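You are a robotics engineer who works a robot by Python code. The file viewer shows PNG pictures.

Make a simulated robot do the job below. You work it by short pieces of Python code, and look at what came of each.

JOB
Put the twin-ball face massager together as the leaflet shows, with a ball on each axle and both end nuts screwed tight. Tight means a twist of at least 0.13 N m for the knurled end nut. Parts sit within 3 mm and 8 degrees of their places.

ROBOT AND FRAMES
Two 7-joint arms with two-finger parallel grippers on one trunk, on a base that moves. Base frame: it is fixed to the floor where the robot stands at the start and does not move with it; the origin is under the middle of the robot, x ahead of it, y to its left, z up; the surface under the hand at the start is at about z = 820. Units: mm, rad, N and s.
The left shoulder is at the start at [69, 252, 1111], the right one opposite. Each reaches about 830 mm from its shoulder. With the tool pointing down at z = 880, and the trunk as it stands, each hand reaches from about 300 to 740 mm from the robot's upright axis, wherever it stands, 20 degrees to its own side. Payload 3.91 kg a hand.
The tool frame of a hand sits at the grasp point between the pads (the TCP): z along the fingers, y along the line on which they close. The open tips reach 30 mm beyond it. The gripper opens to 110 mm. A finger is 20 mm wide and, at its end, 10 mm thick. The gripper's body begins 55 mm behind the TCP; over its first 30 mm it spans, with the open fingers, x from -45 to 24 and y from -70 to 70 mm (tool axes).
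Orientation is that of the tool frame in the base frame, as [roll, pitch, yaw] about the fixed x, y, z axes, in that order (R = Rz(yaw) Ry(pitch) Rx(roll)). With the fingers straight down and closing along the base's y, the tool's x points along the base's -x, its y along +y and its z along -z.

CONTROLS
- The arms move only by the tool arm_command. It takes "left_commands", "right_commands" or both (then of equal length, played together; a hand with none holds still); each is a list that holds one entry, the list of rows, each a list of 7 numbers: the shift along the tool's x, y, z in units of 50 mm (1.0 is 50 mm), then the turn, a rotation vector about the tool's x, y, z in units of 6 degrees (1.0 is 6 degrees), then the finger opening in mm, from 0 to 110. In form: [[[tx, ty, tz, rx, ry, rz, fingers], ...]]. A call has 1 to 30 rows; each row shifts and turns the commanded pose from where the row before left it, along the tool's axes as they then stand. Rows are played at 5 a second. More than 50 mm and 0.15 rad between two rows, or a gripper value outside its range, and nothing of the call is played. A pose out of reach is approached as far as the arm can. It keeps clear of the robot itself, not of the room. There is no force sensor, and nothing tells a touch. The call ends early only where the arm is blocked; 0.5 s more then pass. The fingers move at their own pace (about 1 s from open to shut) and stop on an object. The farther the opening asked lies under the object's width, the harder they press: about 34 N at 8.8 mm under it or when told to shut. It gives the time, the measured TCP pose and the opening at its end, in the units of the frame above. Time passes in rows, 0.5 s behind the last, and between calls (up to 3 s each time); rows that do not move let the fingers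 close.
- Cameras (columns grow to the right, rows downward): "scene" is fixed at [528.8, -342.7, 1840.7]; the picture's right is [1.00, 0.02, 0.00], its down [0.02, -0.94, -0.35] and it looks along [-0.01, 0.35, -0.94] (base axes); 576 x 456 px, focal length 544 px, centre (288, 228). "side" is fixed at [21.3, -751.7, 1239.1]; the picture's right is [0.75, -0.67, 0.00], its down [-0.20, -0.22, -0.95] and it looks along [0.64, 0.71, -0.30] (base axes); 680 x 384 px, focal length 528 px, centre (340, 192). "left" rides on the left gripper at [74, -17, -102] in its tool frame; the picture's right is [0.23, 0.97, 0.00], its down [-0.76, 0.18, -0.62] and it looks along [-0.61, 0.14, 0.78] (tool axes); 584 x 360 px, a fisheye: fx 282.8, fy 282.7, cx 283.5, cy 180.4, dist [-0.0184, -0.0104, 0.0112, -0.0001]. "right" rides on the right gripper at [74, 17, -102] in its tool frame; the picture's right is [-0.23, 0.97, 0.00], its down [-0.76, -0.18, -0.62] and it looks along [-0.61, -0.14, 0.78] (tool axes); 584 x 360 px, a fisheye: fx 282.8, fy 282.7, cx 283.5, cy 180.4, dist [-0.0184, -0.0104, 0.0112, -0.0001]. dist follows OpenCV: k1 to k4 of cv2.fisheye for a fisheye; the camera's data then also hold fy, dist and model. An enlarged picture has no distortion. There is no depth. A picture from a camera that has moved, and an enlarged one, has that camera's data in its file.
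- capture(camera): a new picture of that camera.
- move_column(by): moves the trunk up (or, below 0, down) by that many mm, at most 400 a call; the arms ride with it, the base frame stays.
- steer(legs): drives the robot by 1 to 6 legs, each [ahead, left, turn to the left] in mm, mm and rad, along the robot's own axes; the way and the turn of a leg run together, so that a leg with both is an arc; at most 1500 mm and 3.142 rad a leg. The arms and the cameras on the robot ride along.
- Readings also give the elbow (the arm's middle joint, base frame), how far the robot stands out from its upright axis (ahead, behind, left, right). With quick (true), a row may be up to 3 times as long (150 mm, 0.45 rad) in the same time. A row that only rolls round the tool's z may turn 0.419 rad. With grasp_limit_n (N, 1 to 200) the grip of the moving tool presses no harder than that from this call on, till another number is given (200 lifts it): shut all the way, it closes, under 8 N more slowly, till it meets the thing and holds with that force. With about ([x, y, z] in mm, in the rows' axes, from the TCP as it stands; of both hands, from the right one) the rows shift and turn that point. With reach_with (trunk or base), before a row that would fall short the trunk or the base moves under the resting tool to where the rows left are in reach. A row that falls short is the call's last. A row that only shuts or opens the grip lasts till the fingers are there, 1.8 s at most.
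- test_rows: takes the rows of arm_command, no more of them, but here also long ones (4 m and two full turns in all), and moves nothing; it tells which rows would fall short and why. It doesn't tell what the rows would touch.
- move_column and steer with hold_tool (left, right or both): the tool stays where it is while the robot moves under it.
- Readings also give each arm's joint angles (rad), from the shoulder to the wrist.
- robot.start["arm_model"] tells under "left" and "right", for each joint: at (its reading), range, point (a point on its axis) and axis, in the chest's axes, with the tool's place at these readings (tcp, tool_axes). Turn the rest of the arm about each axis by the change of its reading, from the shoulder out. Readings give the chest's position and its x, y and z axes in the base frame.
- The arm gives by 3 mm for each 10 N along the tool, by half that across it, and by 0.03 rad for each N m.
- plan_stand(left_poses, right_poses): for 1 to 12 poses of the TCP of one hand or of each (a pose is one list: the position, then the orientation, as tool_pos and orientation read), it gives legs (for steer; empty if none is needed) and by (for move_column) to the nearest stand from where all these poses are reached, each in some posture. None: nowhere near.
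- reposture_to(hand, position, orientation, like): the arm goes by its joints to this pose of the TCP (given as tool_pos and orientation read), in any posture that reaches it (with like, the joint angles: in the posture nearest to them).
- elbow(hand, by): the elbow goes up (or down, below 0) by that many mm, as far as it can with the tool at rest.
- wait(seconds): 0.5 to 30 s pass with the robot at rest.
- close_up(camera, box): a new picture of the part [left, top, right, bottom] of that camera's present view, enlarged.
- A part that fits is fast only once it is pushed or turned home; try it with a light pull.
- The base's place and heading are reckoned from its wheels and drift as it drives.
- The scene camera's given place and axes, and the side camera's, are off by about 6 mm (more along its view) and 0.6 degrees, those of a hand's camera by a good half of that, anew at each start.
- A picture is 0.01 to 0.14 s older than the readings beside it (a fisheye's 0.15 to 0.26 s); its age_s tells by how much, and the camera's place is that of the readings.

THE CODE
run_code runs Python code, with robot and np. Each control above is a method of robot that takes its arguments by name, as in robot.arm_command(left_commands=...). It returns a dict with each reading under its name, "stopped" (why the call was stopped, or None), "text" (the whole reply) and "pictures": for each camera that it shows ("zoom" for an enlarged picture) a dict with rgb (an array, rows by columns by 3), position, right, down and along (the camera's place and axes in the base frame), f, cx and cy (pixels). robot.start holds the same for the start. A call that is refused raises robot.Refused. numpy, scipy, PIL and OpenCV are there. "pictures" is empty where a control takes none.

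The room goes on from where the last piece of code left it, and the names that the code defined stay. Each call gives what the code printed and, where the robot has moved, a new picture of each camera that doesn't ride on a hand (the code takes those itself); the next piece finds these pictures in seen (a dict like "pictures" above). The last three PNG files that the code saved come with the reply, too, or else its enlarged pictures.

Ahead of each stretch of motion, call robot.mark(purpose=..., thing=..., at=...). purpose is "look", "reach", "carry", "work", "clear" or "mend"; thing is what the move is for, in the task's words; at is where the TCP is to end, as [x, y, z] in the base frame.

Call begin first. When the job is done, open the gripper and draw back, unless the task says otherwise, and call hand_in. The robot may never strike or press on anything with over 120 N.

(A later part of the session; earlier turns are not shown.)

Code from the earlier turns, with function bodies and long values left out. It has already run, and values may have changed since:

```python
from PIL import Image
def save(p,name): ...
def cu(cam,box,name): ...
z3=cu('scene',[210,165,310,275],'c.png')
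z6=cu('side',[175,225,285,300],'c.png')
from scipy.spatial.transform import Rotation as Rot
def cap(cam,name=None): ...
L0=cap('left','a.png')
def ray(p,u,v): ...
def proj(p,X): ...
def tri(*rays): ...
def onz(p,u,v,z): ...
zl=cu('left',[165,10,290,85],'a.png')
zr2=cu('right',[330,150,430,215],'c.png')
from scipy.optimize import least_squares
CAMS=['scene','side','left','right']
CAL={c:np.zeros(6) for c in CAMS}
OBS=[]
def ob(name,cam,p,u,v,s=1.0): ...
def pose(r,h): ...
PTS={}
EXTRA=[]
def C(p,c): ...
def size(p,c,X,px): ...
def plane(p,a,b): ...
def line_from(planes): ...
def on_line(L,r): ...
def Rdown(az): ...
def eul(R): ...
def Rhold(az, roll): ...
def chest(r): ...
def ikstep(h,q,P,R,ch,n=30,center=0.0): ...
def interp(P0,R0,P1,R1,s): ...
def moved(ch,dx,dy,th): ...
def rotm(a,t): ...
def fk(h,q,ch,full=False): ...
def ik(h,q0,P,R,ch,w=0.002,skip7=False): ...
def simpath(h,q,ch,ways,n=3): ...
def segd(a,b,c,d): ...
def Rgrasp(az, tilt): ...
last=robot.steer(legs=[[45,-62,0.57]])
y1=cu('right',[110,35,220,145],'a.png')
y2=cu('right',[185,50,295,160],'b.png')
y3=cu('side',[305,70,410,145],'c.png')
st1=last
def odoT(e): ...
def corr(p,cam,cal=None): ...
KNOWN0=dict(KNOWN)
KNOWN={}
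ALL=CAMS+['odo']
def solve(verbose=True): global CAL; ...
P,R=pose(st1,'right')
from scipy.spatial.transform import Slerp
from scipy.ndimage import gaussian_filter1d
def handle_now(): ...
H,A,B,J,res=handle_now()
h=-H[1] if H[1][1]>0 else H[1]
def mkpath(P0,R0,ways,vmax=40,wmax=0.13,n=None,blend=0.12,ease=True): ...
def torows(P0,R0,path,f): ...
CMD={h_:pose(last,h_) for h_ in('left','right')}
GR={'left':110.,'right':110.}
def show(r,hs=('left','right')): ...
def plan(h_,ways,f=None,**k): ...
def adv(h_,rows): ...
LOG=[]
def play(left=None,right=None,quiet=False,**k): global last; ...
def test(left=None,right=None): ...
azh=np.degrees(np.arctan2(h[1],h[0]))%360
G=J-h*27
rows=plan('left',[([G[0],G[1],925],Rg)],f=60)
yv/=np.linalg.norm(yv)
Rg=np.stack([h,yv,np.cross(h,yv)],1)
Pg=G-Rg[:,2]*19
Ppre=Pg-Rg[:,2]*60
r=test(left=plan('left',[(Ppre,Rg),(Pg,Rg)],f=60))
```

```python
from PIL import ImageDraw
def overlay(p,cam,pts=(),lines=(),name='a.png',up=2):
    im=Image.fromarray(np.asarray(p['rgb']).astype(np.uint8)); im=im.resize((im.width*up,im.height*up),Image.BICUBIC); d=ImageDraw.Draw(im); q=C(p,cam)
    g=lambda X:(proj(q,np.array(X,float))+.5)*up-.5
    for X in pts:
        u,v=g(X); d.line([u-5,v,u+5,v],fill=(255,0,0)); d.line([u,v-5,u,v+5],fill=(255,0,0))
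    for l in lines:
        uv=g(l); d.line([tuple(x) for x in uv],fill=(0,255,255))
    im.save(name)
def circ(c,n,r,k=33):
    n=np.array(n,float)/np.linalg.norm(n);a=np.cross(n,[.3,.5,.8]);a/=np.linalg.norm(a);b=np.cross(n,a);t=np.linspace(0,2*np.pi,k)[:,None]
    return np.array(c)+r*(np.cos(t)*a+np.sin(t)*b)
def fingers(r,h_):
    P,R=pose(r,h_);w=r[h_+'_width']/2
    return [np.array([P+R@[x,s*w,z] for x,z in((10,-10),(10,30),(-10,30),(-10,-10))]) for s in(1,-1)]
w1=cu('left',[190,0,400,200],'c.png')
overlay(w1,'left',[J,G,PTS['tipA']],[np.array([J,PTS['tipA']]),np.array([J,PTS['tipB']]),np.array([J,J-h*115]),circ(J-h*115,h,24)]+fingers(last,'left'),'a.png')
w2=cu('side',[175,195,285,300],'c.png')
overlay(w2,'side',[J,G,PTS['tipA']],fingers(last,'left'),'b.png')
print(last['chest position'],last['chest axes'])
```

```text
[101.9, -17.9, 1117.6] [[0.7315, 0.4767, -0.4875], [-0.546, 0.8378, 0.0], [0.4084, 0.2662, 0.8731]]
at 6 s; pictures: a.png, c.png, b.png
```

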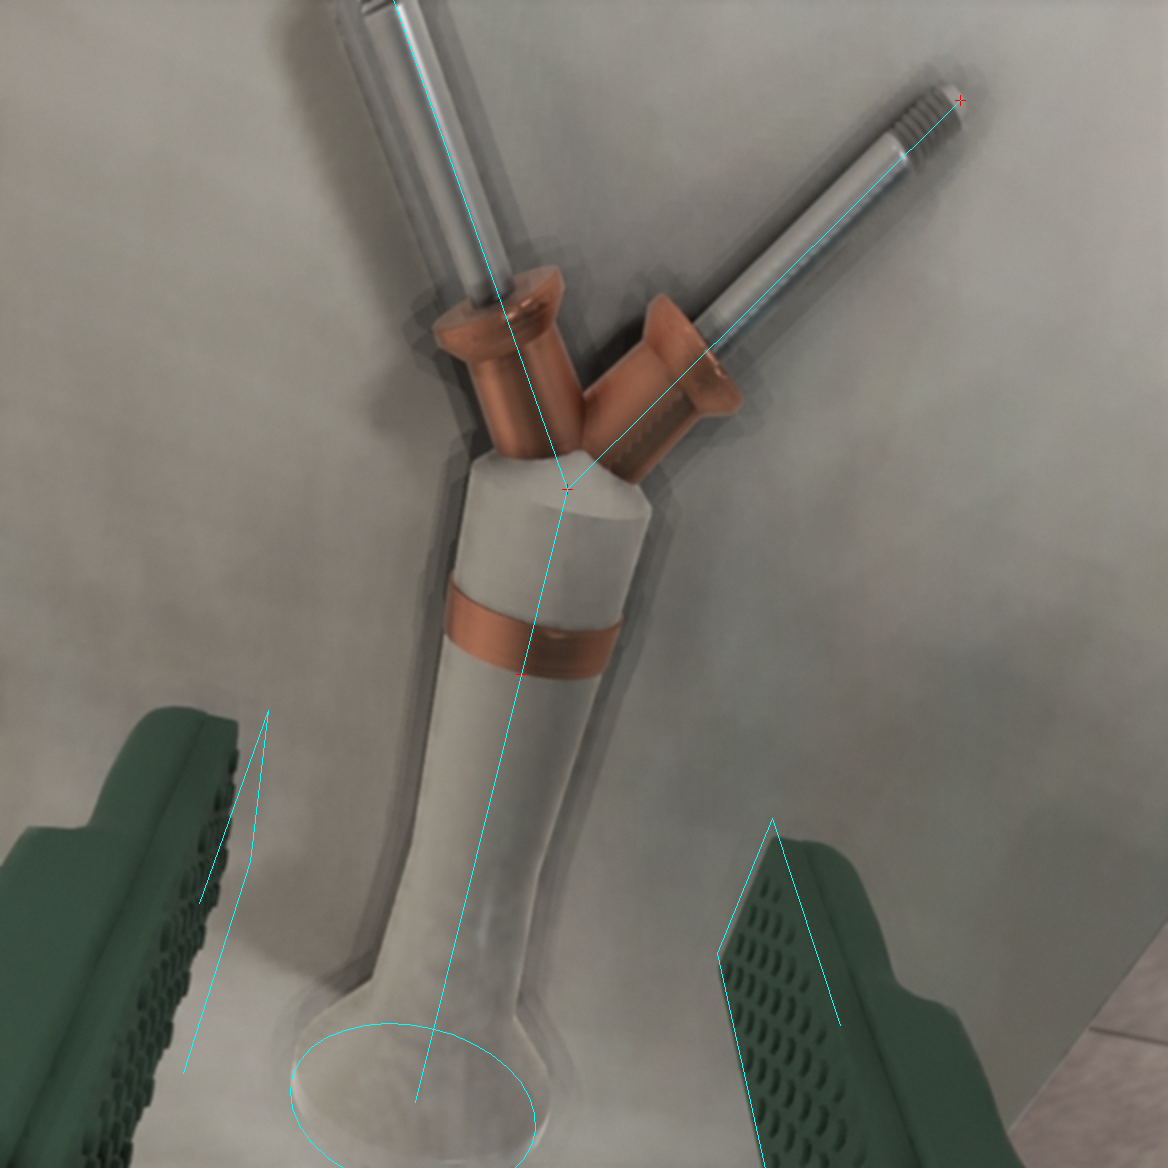

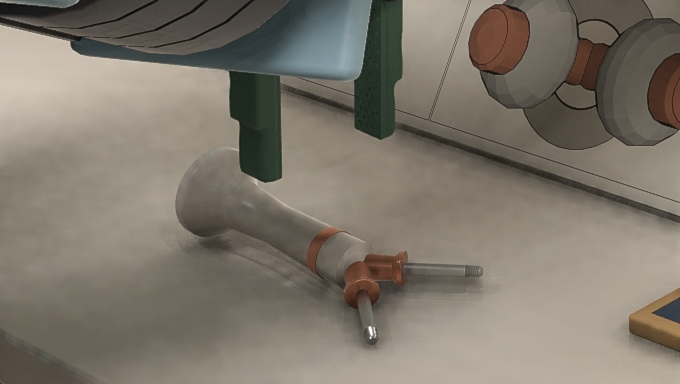

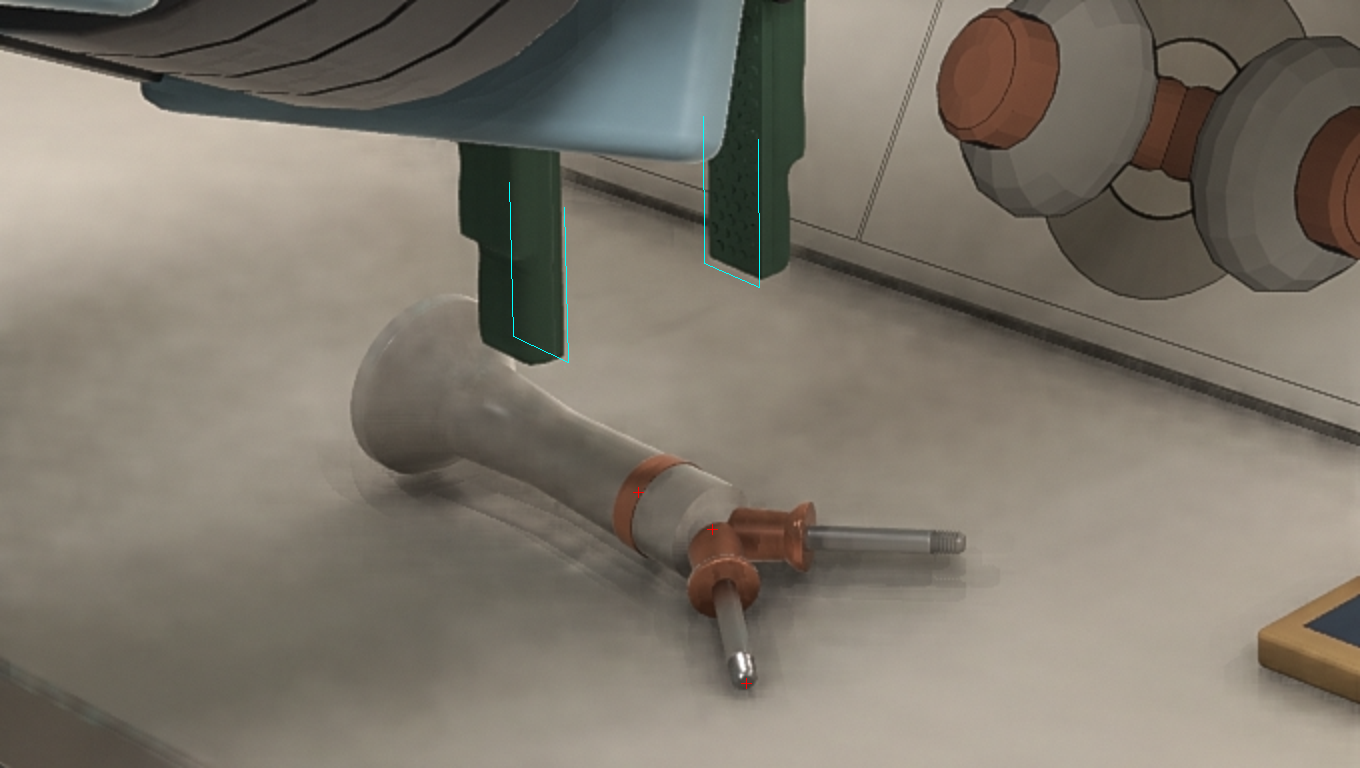

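```python
def tgt(h_,P,R=None):
    # command that makes the measured pose land on P,R (keeps the present tracking offset)
    Pm,Rm=pose(last,h_); Pc,Rc=CMD[h_]
    return (np.array(P,float)+Pc-Pm, Rc if R is None else Rc@Rm.T@R)
def still(n,f): return [[0,0,0,0,0,0,float(f)] for _ in range(n)]
rows=plan('left',[tgt('left',Pg,Rg)],f=50,vmax=22)
play(left=rows+still(1,50)+still(1,0)+still(1,0))
L3=cap('left','a.png'); _=cu('side',[175,195,285,300],'b.png')
```

```text
t 7.9 stopped None
  left [446.6  39.3 854.2] [ 3.136  0.078 -1.391] w 22.4 dP [-2.52  0.62 -0.56] dR [-0.005  0.005  0.003] q [2.063, -0.227, -1.747, 1.508, 1.548, -1.475, 2.913] elb [304.2, 291.4, 1097.4]
  right [ 638.3  -97.5 1092.7] [-3.141 -0.001 -2.564] w 110.1 dP [-0.2 -0.1  0.2] dR [0. 0. 0.] q [0.052, 2.218, 0.628, 1.831, 2.142, -1.492, 0.583] elb [490.2, -367.3, 1289.0]
at 8 s; pictures: scene, side, a.png, b.png
```

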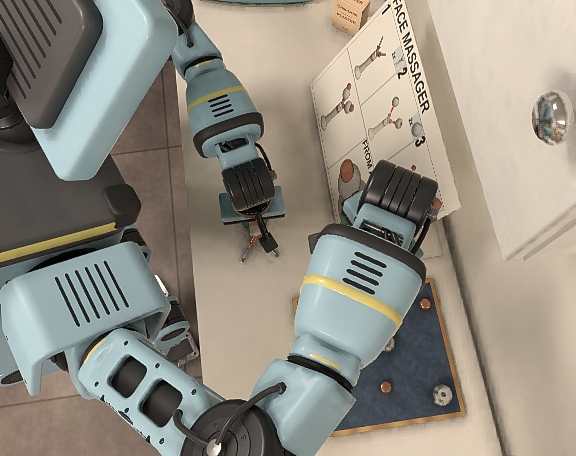

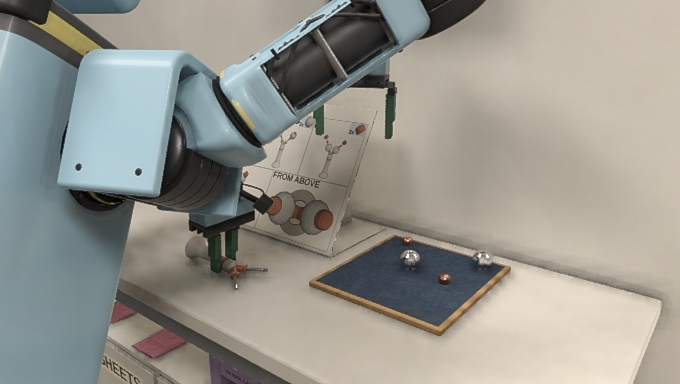

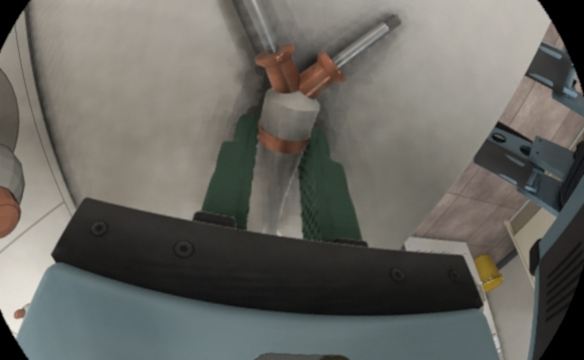

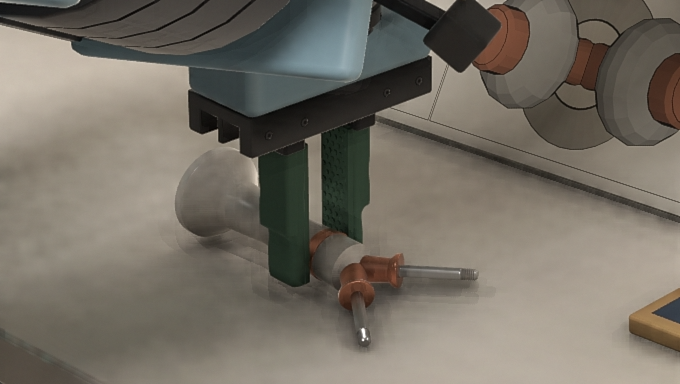

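```python
Pm,Rm=pose(last,'left')
hp=Rg.T  # handle was not turned by the grip
dA=(PTS['tipA']-J)/np.linalg.norm(PTS['tipA']-J); dB=(PTS['tipB']-J)/np.linalg.norm(PTS['tipB']-J)
aT={'A':Rm.T@dA,'B':Rm.T@dB}; JT=Rm.T@(J-Pm); JT[1]=0; hT=Rm.T@h
print(aT,JT,hT)
def Rax(a,az):
    # tool rotation that takes tool-frame direction a to world up, tool z toward azimuth az
    a=a/np.linalg.norm(a); z=np.array([0,0,1.]); e=z-a*(a@z); e/=np.linalg.norm(e)
    T=np.stack([a,e,np.cross(a,e)],1); E=np.array([np.cos(np.radians(az)),np.sin(np.radians(az)),0])
    W=np.stack([z,E,np.cross(z,E)],1); return W@T.T
TIP=np.array([540,-105,1025.])
def holdpose(k,az=-65,tip=None):
    R=Rax(aT[k],az); return (TIP if tip is None else tip)-R@(JT+63*aT[k]),R
print(holdpose('A'),holdpose('B'))
body=np.vstack([circ(JT-115*hT,hT,24),[[x,y,z] for x in(-45,24) for y in(-70,70) for z in(-55,-85)],[JT+63*aT['A'],JT+63*aT['B']]])
PA,RA=holdpose('A')
P0,R0=CMD['left']
ways=[(P0+[3,-3,35],R0),(interp(P0,R0,PA,RA,.4)[0]*[1,1,0]+[0,0,932],interp(P0,R0,PA,RA,.35)[1]),(PA,RA)]
path=mkpath(P0,R0,ways,vmax=30)
print(len(path),[round(float((p+body@r.T)[:,2].min())) for p,r in path])
rows=torows(P0,R0,path,0.); _=test(left=rows)
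ch=chest(last); simpath('left',last['left_joint angles'],ch,[('w',)+w for w in ways]+[('B',)+holdpose('B')])
```

```text
{'A': array([0.824, 0.557, 0.104]), 'B': array([ 0.817, -0.576, -0.032])} [26.602  0.    18.878] [ 1.    -0.     0.002]
(array([519.527, -96.363, 938.119]), array([[ 0.471, -0.775,  0.42 ],
       [ 0.315, -0.297, -0.901],
       [ 0.824,  0.557,  0.104]])) (array([545.612, -80.787, 940.875]), array([[-0.511, -0.749,  0.422],
       [-0.267, -0.329, -0.906],
       [ 0.817, -0.576, -0.032]]))
17 [830, 850, 851, 850, 849, 850, 849, 845, 842, 841, 840, 841, 843, 845, 849, 852, 853]
every row is in reach
  w [ 2.15 -0.24 -1.72  1.5   1.63 -1.49  2.9 ] err 0.0 0.000 marg 0.11 elb [ 302.  285. 1125.] sw 510
  w [ 2.37 -0.14 -1.91  1.54  2.25 -0.75  2.77] err 0.0 0.000 marg 0.23 elb [ 284.  311. 1193.] sw 502
  w [ 1.34 -0.09 -1.34  1.48  2.2  -0.3   2.37] err 0.0 0.000 marg 0.31 elb [218. 288. 890.] sw 514
  B [ 1.43 -0.1  -1.32  1.42  1.93 -0.38  1.5 ] err 0.0 0.000 marg 0.30 elb [236. 296. 916.] sw 524
at 8 s; pictures: scene, side
```

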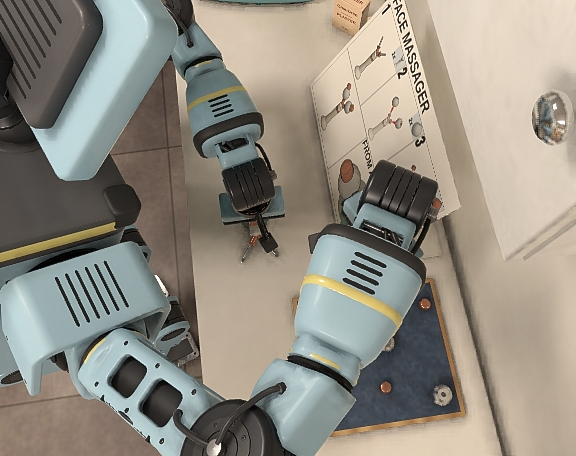

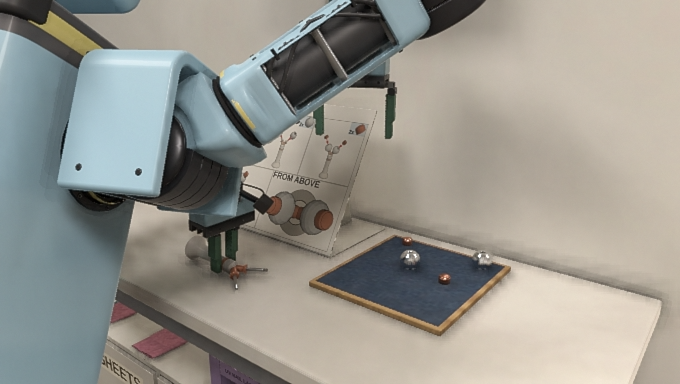

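```python
TIP=np.array([540,-105,1030.]); PA,RA=holdpose('A')
ways=[(P0+[3,-3,35],R0),(interp(P0,R0,PA,RA,.4)[0]*[1,1,0]+[0,0,935],interp(P0,R0,PA,RA,.35)[1]),(PA,RA)]
robot.mark(purpose="carry",thing="handle",at=PA.round(0).tolist())
play(left=plan('left',ways,f=0,vmax=30))
L4=cap('left','a.png')
```

```text
t 11.6 stopped None
  left [519.7 -95.8 942.5] [ 1.39  -0.967  0.587] w 22.4 dP [ 0.17  0.56 -0.62] dR [0.001 0.002 0.001] q [1.162, -0.145, -1.154, 1.485, 1.789, -0.476, 2.601] elb [194.7, 254.0, 856.5]
  right [ 638.4  -97.6 1092.7] [-3.141 -0.001 -2.564] w 110.1 dP [-0.1 -0.2  0.2] dR [0. 0. 0.] q [0.045, 2.217, 0.627, 1.834, 2.138, -1.487, 0.583] elb [491.5, -369.0, 1292.6]
at 12 s; pictures: scene, side, a.png
```

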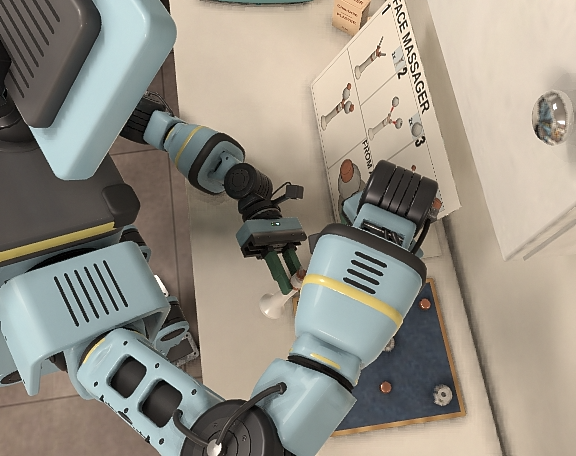

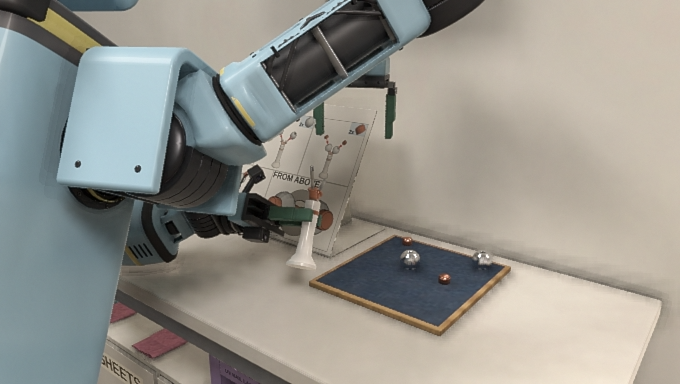

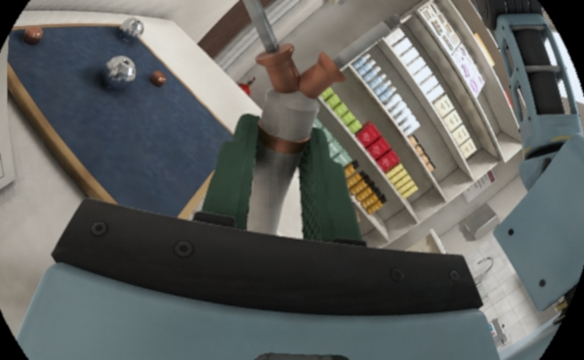

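```python
v1=cu('left',[85,0,185,100],'a.png')
v2=cu('side',[275,150,350,225],'b.png')
v3=cu('side',[105,190,265,290],'c.png')
stA=last
```

```text
at 12 s; pictures: a.png, b.png, c.png
```

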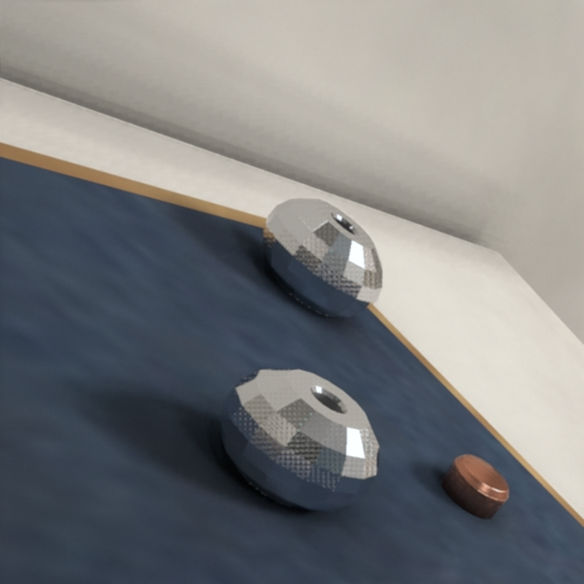

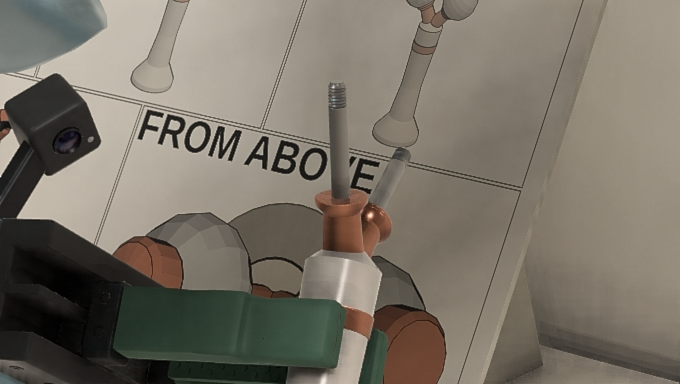

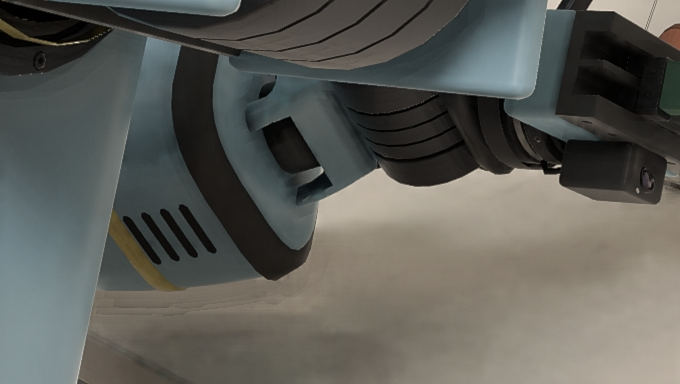

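```python
o=fk('left',last['left_joint angles'],chest(last),True); E,W=o[2][3],o[2][5]; print(E,W,o[0])
u=(W-E)/np.linalg.norm(W-E)
for uv in((270,279),(170,290),(420,186)):
    r_=ray(C(v3,'side'),*uv); X=on_line((E,u),r_); print(uv,X,np.linalg.norm(np.cross(X-r_[0],r_[1])))
for n,uv in{'ball1':(329,399.5),'ball2':(343.5,222),'nut1':(483,476)}.items():
    print(n,proj(C(v1,'left'),PTS[n])); ob(n,'left',v1,*uv,2.5)
solve()
```

```text
[195.381 253.755 858.544] [439.343  75.193 921.133] [519.274 -96.013 940.793]
(270, 279) [371.152 125.104 903.638] 68.40076696876663
(170, 290) [334.67  151.805 894.279] 63.06745595240101
(420, 186) [431.44   80.977 919.106] 41.69646543227546
ball1 [338.354 406.4  ]
ball2 [351.679 239.368]
nut1 [489.515 484.161]
scene [0.297 1.166 8.901] [-0.14  -0.363 -0.228]
side [ 0.354 -3.523 -0.051] [ 0.006  0.248 -0.052]
left [-0.235  0.391  1.452] [-0.482  0.079 -0.14 ]
right [-0.828  2.    -0.195] [-0.175  0.001 -0.06 ]
odo [0.659 1.921 0.031] [ 0.393 -0.     0.   ]
T1 [ 536.3 -114.4  830.5] sd [0.9 1.1 0.9] [('sc', [0.1, 0.1]), ('si', [-0.6, -0.7]), ('ri', [-0.3, 0.6]), ('le', [0.0, -0.8])]
T2 [ 578.2 -344.4  830.6] sd [1.1 1.4 0.9] [('sc', [0.5, 0.0]), ('si', [0.4, -0.7]), ('ri', [-0.4, -0.6]), ('le', [0.6, -0.8])]
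T3 [ 827.7 -298.7  830.6] sd [1.3 1.4 0.9] [('sc', [-0.6, -0.1]), ('si', [0.8, 0.2]), ('ri', [1.3, 0.6])]
T4 [785.  -68.6 830.5] sd [1.2 0.9 0.9] [('sc', [-0.6, 0.2]), ('si', [0.8, -0.2]), ('ri', [1.4, 0.3])]
ball1 [ 694.8 -187.5  860.8] sd [0.9 0.9 0.8] [('sc', [0.1, -0.3]), ('si', [-0.3, 0.6]), ('ri', [-0.4, -0.2]), ('ri', [-0.5, -0.7]), ('le', [-0.1, -3.3])]
ball2 [ 791.7 -272.6  860.8] sd [1.1 1.2 0.8] [('sc', [0.2, -0.1]), ('si', [-0.0, -0.5]), ('ri', [-0.6, 1.3]), ('le', [-0.8, 4.7])]
nut1 [ 695.3 -263.4  843.1] sd [0.9 1.1 0.8] [('sc', [-0.0, 0.3]), ('si', [-0.1, 0.2]), ('ri', [0.4, -0.1]), ('le', [-0.6, 1.6]), ('ri', [0.1, -0.9]), ('le', [0.3, 0.1])]
nut2 [ 771.7 -113.1  843.2] sd [1.1 0.9 0.8] [('sc', [0.4, 0.1]), ('si', [-0.6, 0.5]), ('ri', [-1.0, 0.7])]
rf+ [ 459.7 -299.1 1062.4] sd [1.6 1.7 1. ] [('si', [-0.0, 0.6])]
rf- [ 460.6 -419.4 1062.1] sd [1.8 1.7 1. ] [('si', [-0.2, 0.3])]
rf1+ [ 605.3  -46.9 1062.1] sd [1.  1.1 0.8] [('si', [0.5, -0.4])]
rf1- [ 671.3 -147.8 1062.2] sd [1.  1.  0.8] [('si', [-0.1, -0.3])]
tipA [431.3 -40.6 823. ] sd [1.1 1.4 1.3] [('sc', [1.6, 0.3]), ('si', [0.6, 0.0]), ('le', [0.1, -0.5]), ('ri', [0.6, -1.7])]
tipB [500.8 -27.4 831.3] sd [1.1 1.2 1.3] [('sc', [-2.5, -0.9]), ('si', [0.4, 0.4]), ('le', [0.0, 0.7]), ('ri', [-0.3, 2.2])]
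cost 17.019235897814248
at 12 s; pictures: none, as the robot has not moved
```

```python
robot.mark(purpose="carry",thing="handle",at=PA.round(0).tolist())
last=robot.elbow(hand='left',by=80); show(last)
b1=PTS['ball1'].copy(); Pb=b1+[0,0,-15.2+20]
robot.mark(purpose="reach",thing="ball",at=Pb.round(0).tolist())
rows=plan('right',[(Pb+[0,0,55],Rdown(185))],f=60,vmax=35)
r=test(right=rows)
if 'every row' in r['text']:
    play(right=rows)
    u1=cu('right',[220,40,380,200],'c.png')
    overlay(u1,'right',[b1],[circ(b1,[0,0,1],4.6),circ(b1-[0,0,15.2],[0,0,1],17.8)]+fingers(last,'right'),'a.png')
    u2=cu('side',[375,200,455,280],'c.png')
    overlay(u2,'side',[b1],fingers(last,'right'),'b.png')
```

```text
t 13.3 stopped None
  left [520.2 -96.2 942.5] [ 1.392 -0.968  0.585] w 22.4 dP [ 0.67  0.16 -0.62] dR [0.003 0.002 0.001] q [1.473, -0.07, -1.497, 1.482, 2.794, -0.206, 1.918] elb [236.8, 307.8, 926.6]
  right [ 638.4  -97.5 1092.7] [-3.141 -0.001 -2.564] w 110.1 dP [-0.1 -0.1  0.2] dR [0. 0. 0.] q [0.044, 2.217, 0.627, 1.834, 2.138, -1.485, 0.583] elb [491.5, -369.0, 1292.6]
every row is in reach
t 15.3 stopped None
  left [520.4 -96.5 944. ] [ 1.391 -0.968  0.585] w 22.4 dP [ 0.87 -0.14  0.88] dR [ 0.002  0.002 -0.   ] q [1.473, -0.07, -1.496, 1.482, 2.791, -0.206, 1.922] elb [236.8, 307.8, 926.6]
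  right [ 694.1 -186.4  919.9] [ 3.139  0.006 -3.053] w 60.2 dP [-0.73  1.13 -0.68] dR [ 0.003 -0.006  0.001] q [-0.11, 1.997, 0.347, 1.822, 1.845, -1.194, 0.892] elb [507.5, -413.0, 1211.5]
at 15 s; pictures: scene, side, a.png, c.png, b.png
```

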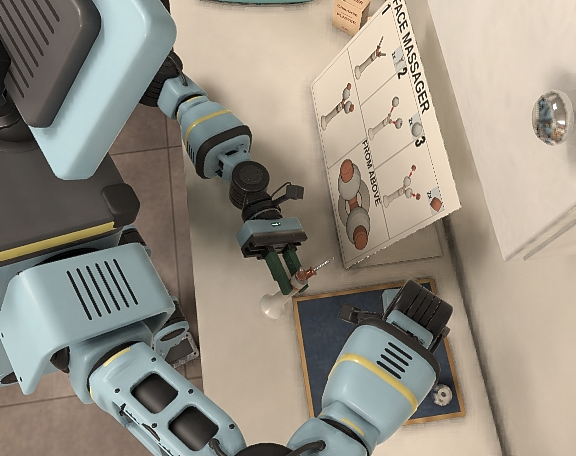

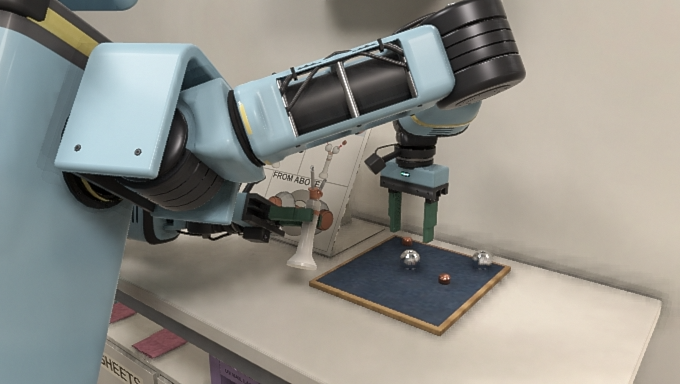

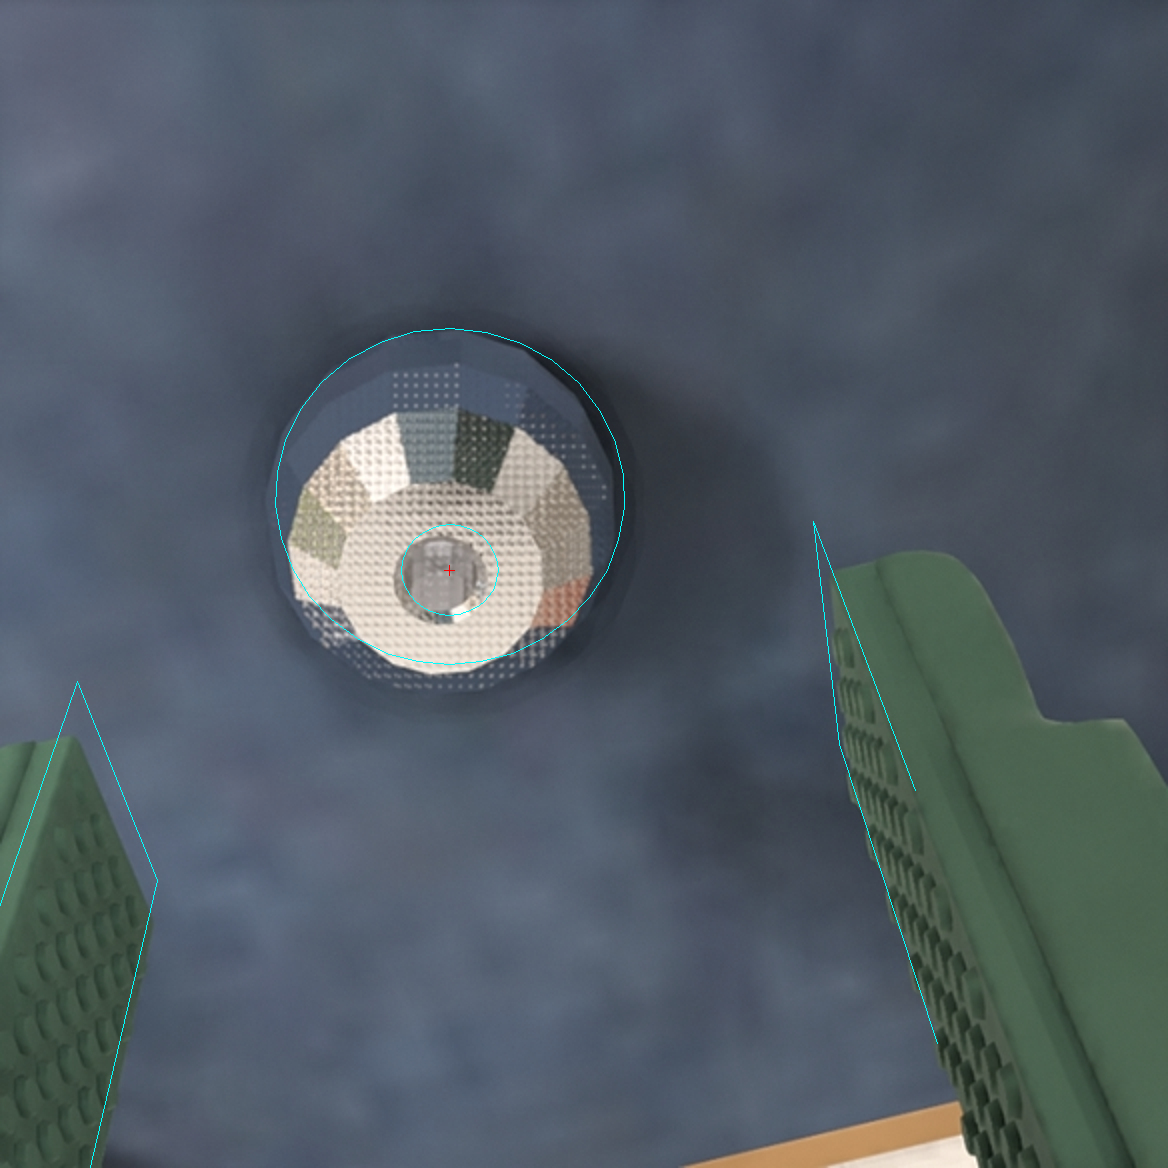

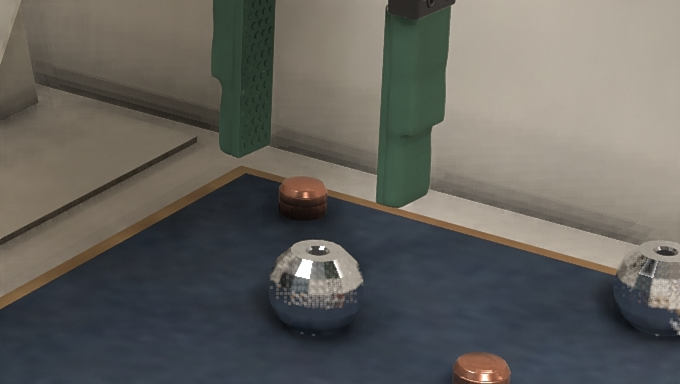

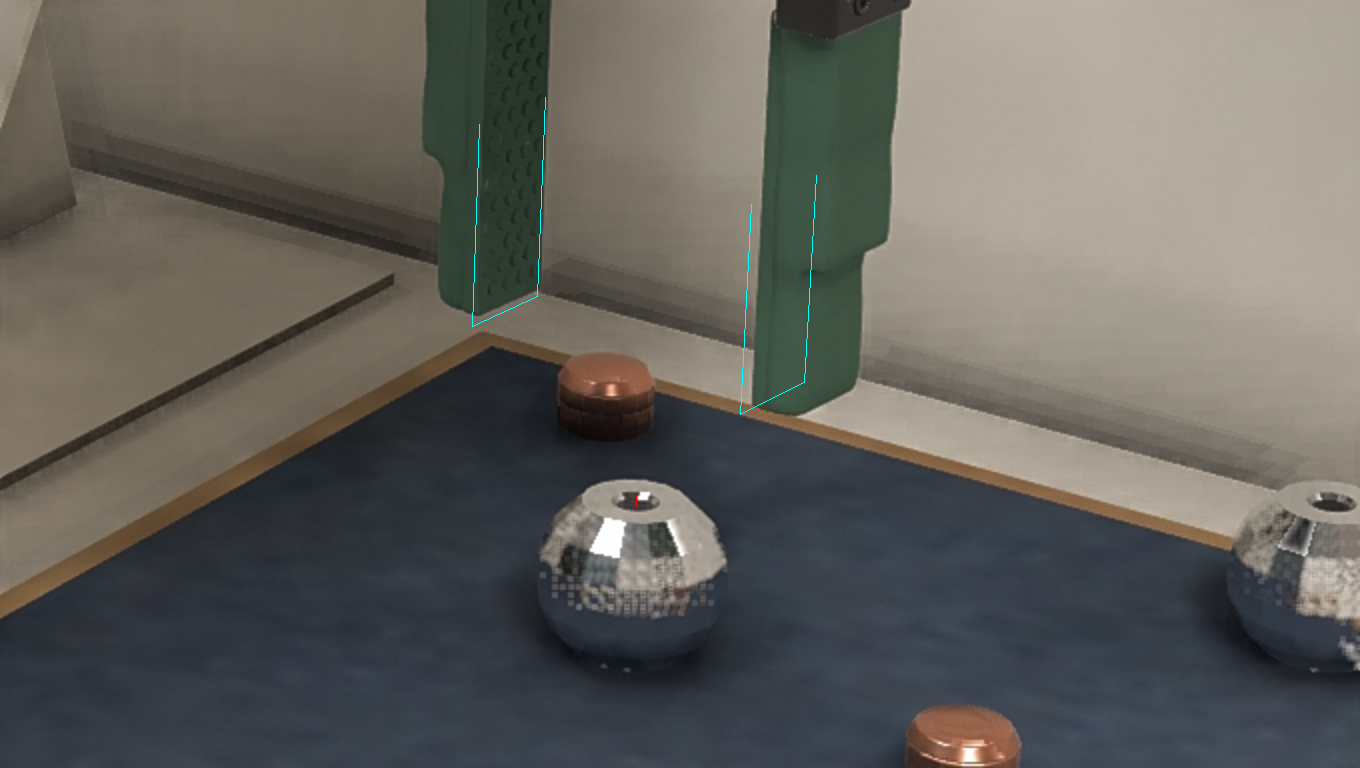

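```python
ob('ball1','right',u1,220.2,289.7,3)
print(onz(C(u1,'right'),220.2,289.7,860.8), last['chest position'])
Pb=np.array([695.2,-187.7,865.6])
play(right=plan('right',[(Pb,Rdown(185))],f=50,vmax=22))
u3=cu('right',[220,80,380,240],'c.png')
overlay(u3,'right',[b1],[circ(b1,[0,0,1],4.6),circ(b1-[0,0,15.2],[0,0,1],17.8)]+fingers(last,'right'),'a.png')
u4=cu('side',[375,215,455,280],'c.png')
overlay(u4,'side',[b1],fingers(last,'right'),'b.png'); st_b1=last
```

```text
[ 695.63  -188.526  860.8  ] [102.8, -17.5, 1118.9]
t 16.6 stopped None
  left [520.4 -96.6 944.1] [ 1.391 -0.968  0.585] w 22.4 dP [ 0.87 -0.24  0.98] dR [ 0.002  0.002 -0.   ] q [1.473, -0.07, -1.496, 1.482, 2.791, -0.206, 1.922] elb [238.5, 307.3, 924.2]
  right [ 694.7 -187.2  864.8] [ 3.14   0.001 -3.053] w 49.4 dP [-0.5  0.5 -0.8] dR [ 0.002 -0.001  0.001] q [-0.267, 2.019, 0.347, 1.803, 1.805, -1.051, 0.908] elb [523.4, -396.3, 1202.8]
at 17 s; pictures: scene, side, a.png, c.png, b.png
```

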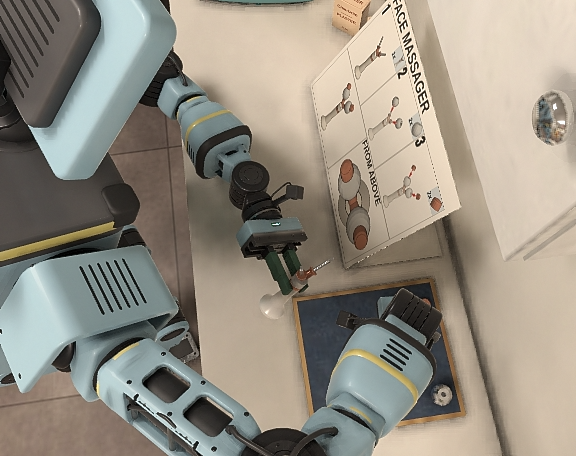

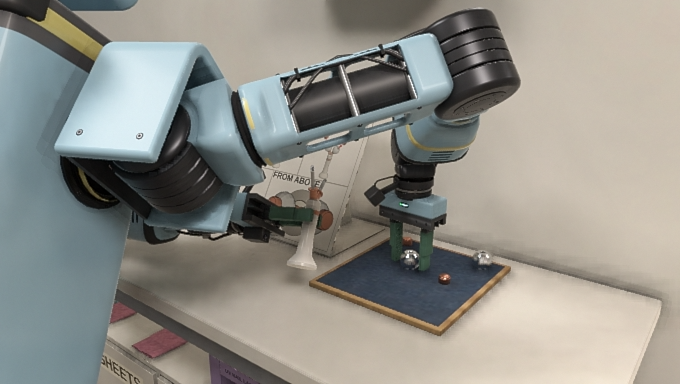

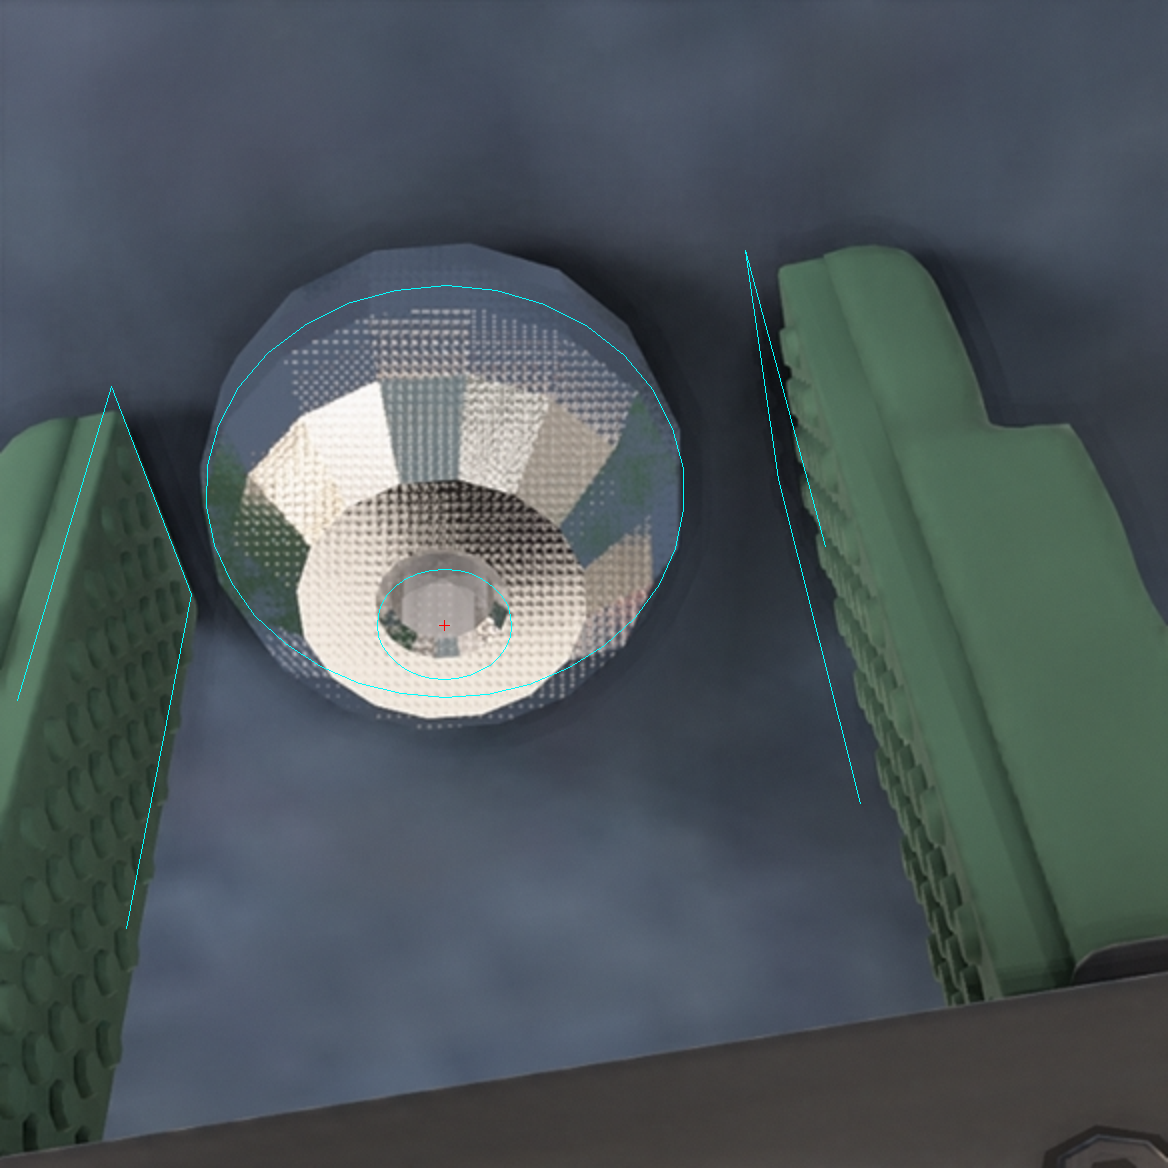

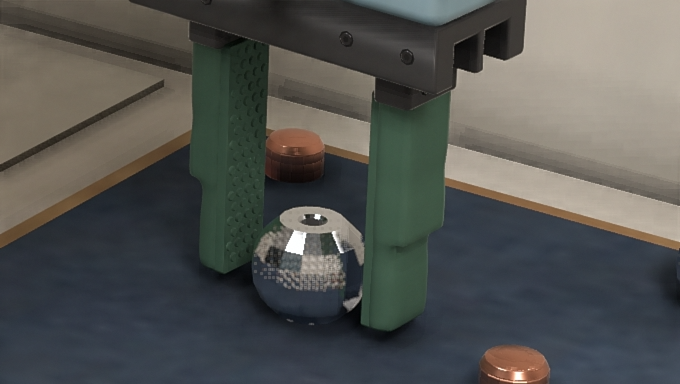

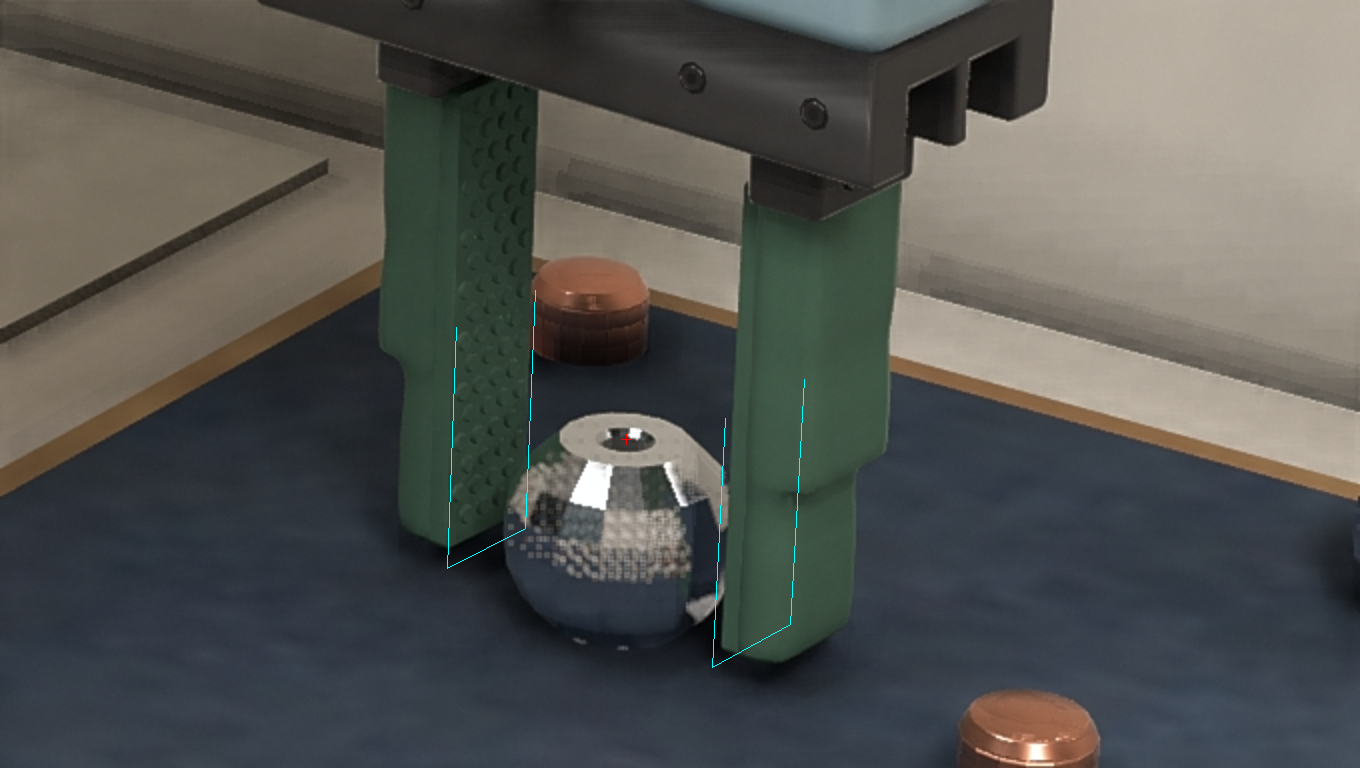

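```python
r=robot.capture(camera='right'); print(r.keys()); print(r['text'])
def camM(p):
    M=np.stack([p['right'],p['down'],p['along']],1).astype(float);U,_,Vt=np.linalg.svd(M);return U@Vt
MOUNT={}
for h_,p in(('left',L0),('right',z_:=zr2)):
    P,R=pose(robot.start,h_); MOUNT[h_]=(R.T@(p['position']-P),R.T@camM(p))
print(MOUNT)
def toolof(p,h_):
    R=camM(p)@MOUNT[h_][1].T; return p['position']-R@MOUNT[h_][0],R
for p in(u1,u3,r['pictures']['right']):
    P,R=toolof(p,'right'); print(P,eul(R))
```

```text
dict_keys(['stopped', 'text', 'taken', 'pictures'])
taken
{'left': (array([  74.344,  -16.847, -102.21 ]), array([[ 0.225, -0.762, -0.607],
       [ 0.974,  0.176,  0.141],
       [-0.   , -0.624,  0.782]])), 'right': (array([  73.91 ,   16.496, -101.91 ]), array([[-0.228, -0.76 , -0.609],
       [ 0.974, -0.178, -0.142],
       [-0.   , -0.625,  0.781]]))}
[ 695.34  -185.525  920.286] [3.1407767630977355, 0.0028189829035047964, -3.0548716651186285]
[ 693.965 -185.014  863.808] [3.141222425757585, -0.001032114021990882, -3.053675481029877]
[ 693.965 -185.014  863.808] [3.141222425757585, -0.001032114021990882, -3.053675481029877]
at 17 s; pictures: none, as the robot has not moved
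```

```python
def fing(P,R,w,hx=9,tip=29):
    return [np.array([P+R@[x,s*w/2,z] for x,z in((hx,-10),(hx,tip),(-hx,tip),(-hx,-10))]) for s in(1,-1)]
P,R=toolof(u3,'right')
overlay(u3,'right',[b1],fing(P,R,50,10,30),'a.png')
overlay(u4,'side',[b1],fing(P,R,50,10,30),'b.png')
r=robot.test_rows(right_commands=[still(1,50)]); print(r.keys())
```

```text
dict_keys(['stopped', 'text', 'every row is in reach', 'pictures'])
at 17 s; pictures: scene, side, a.png, b.png
```

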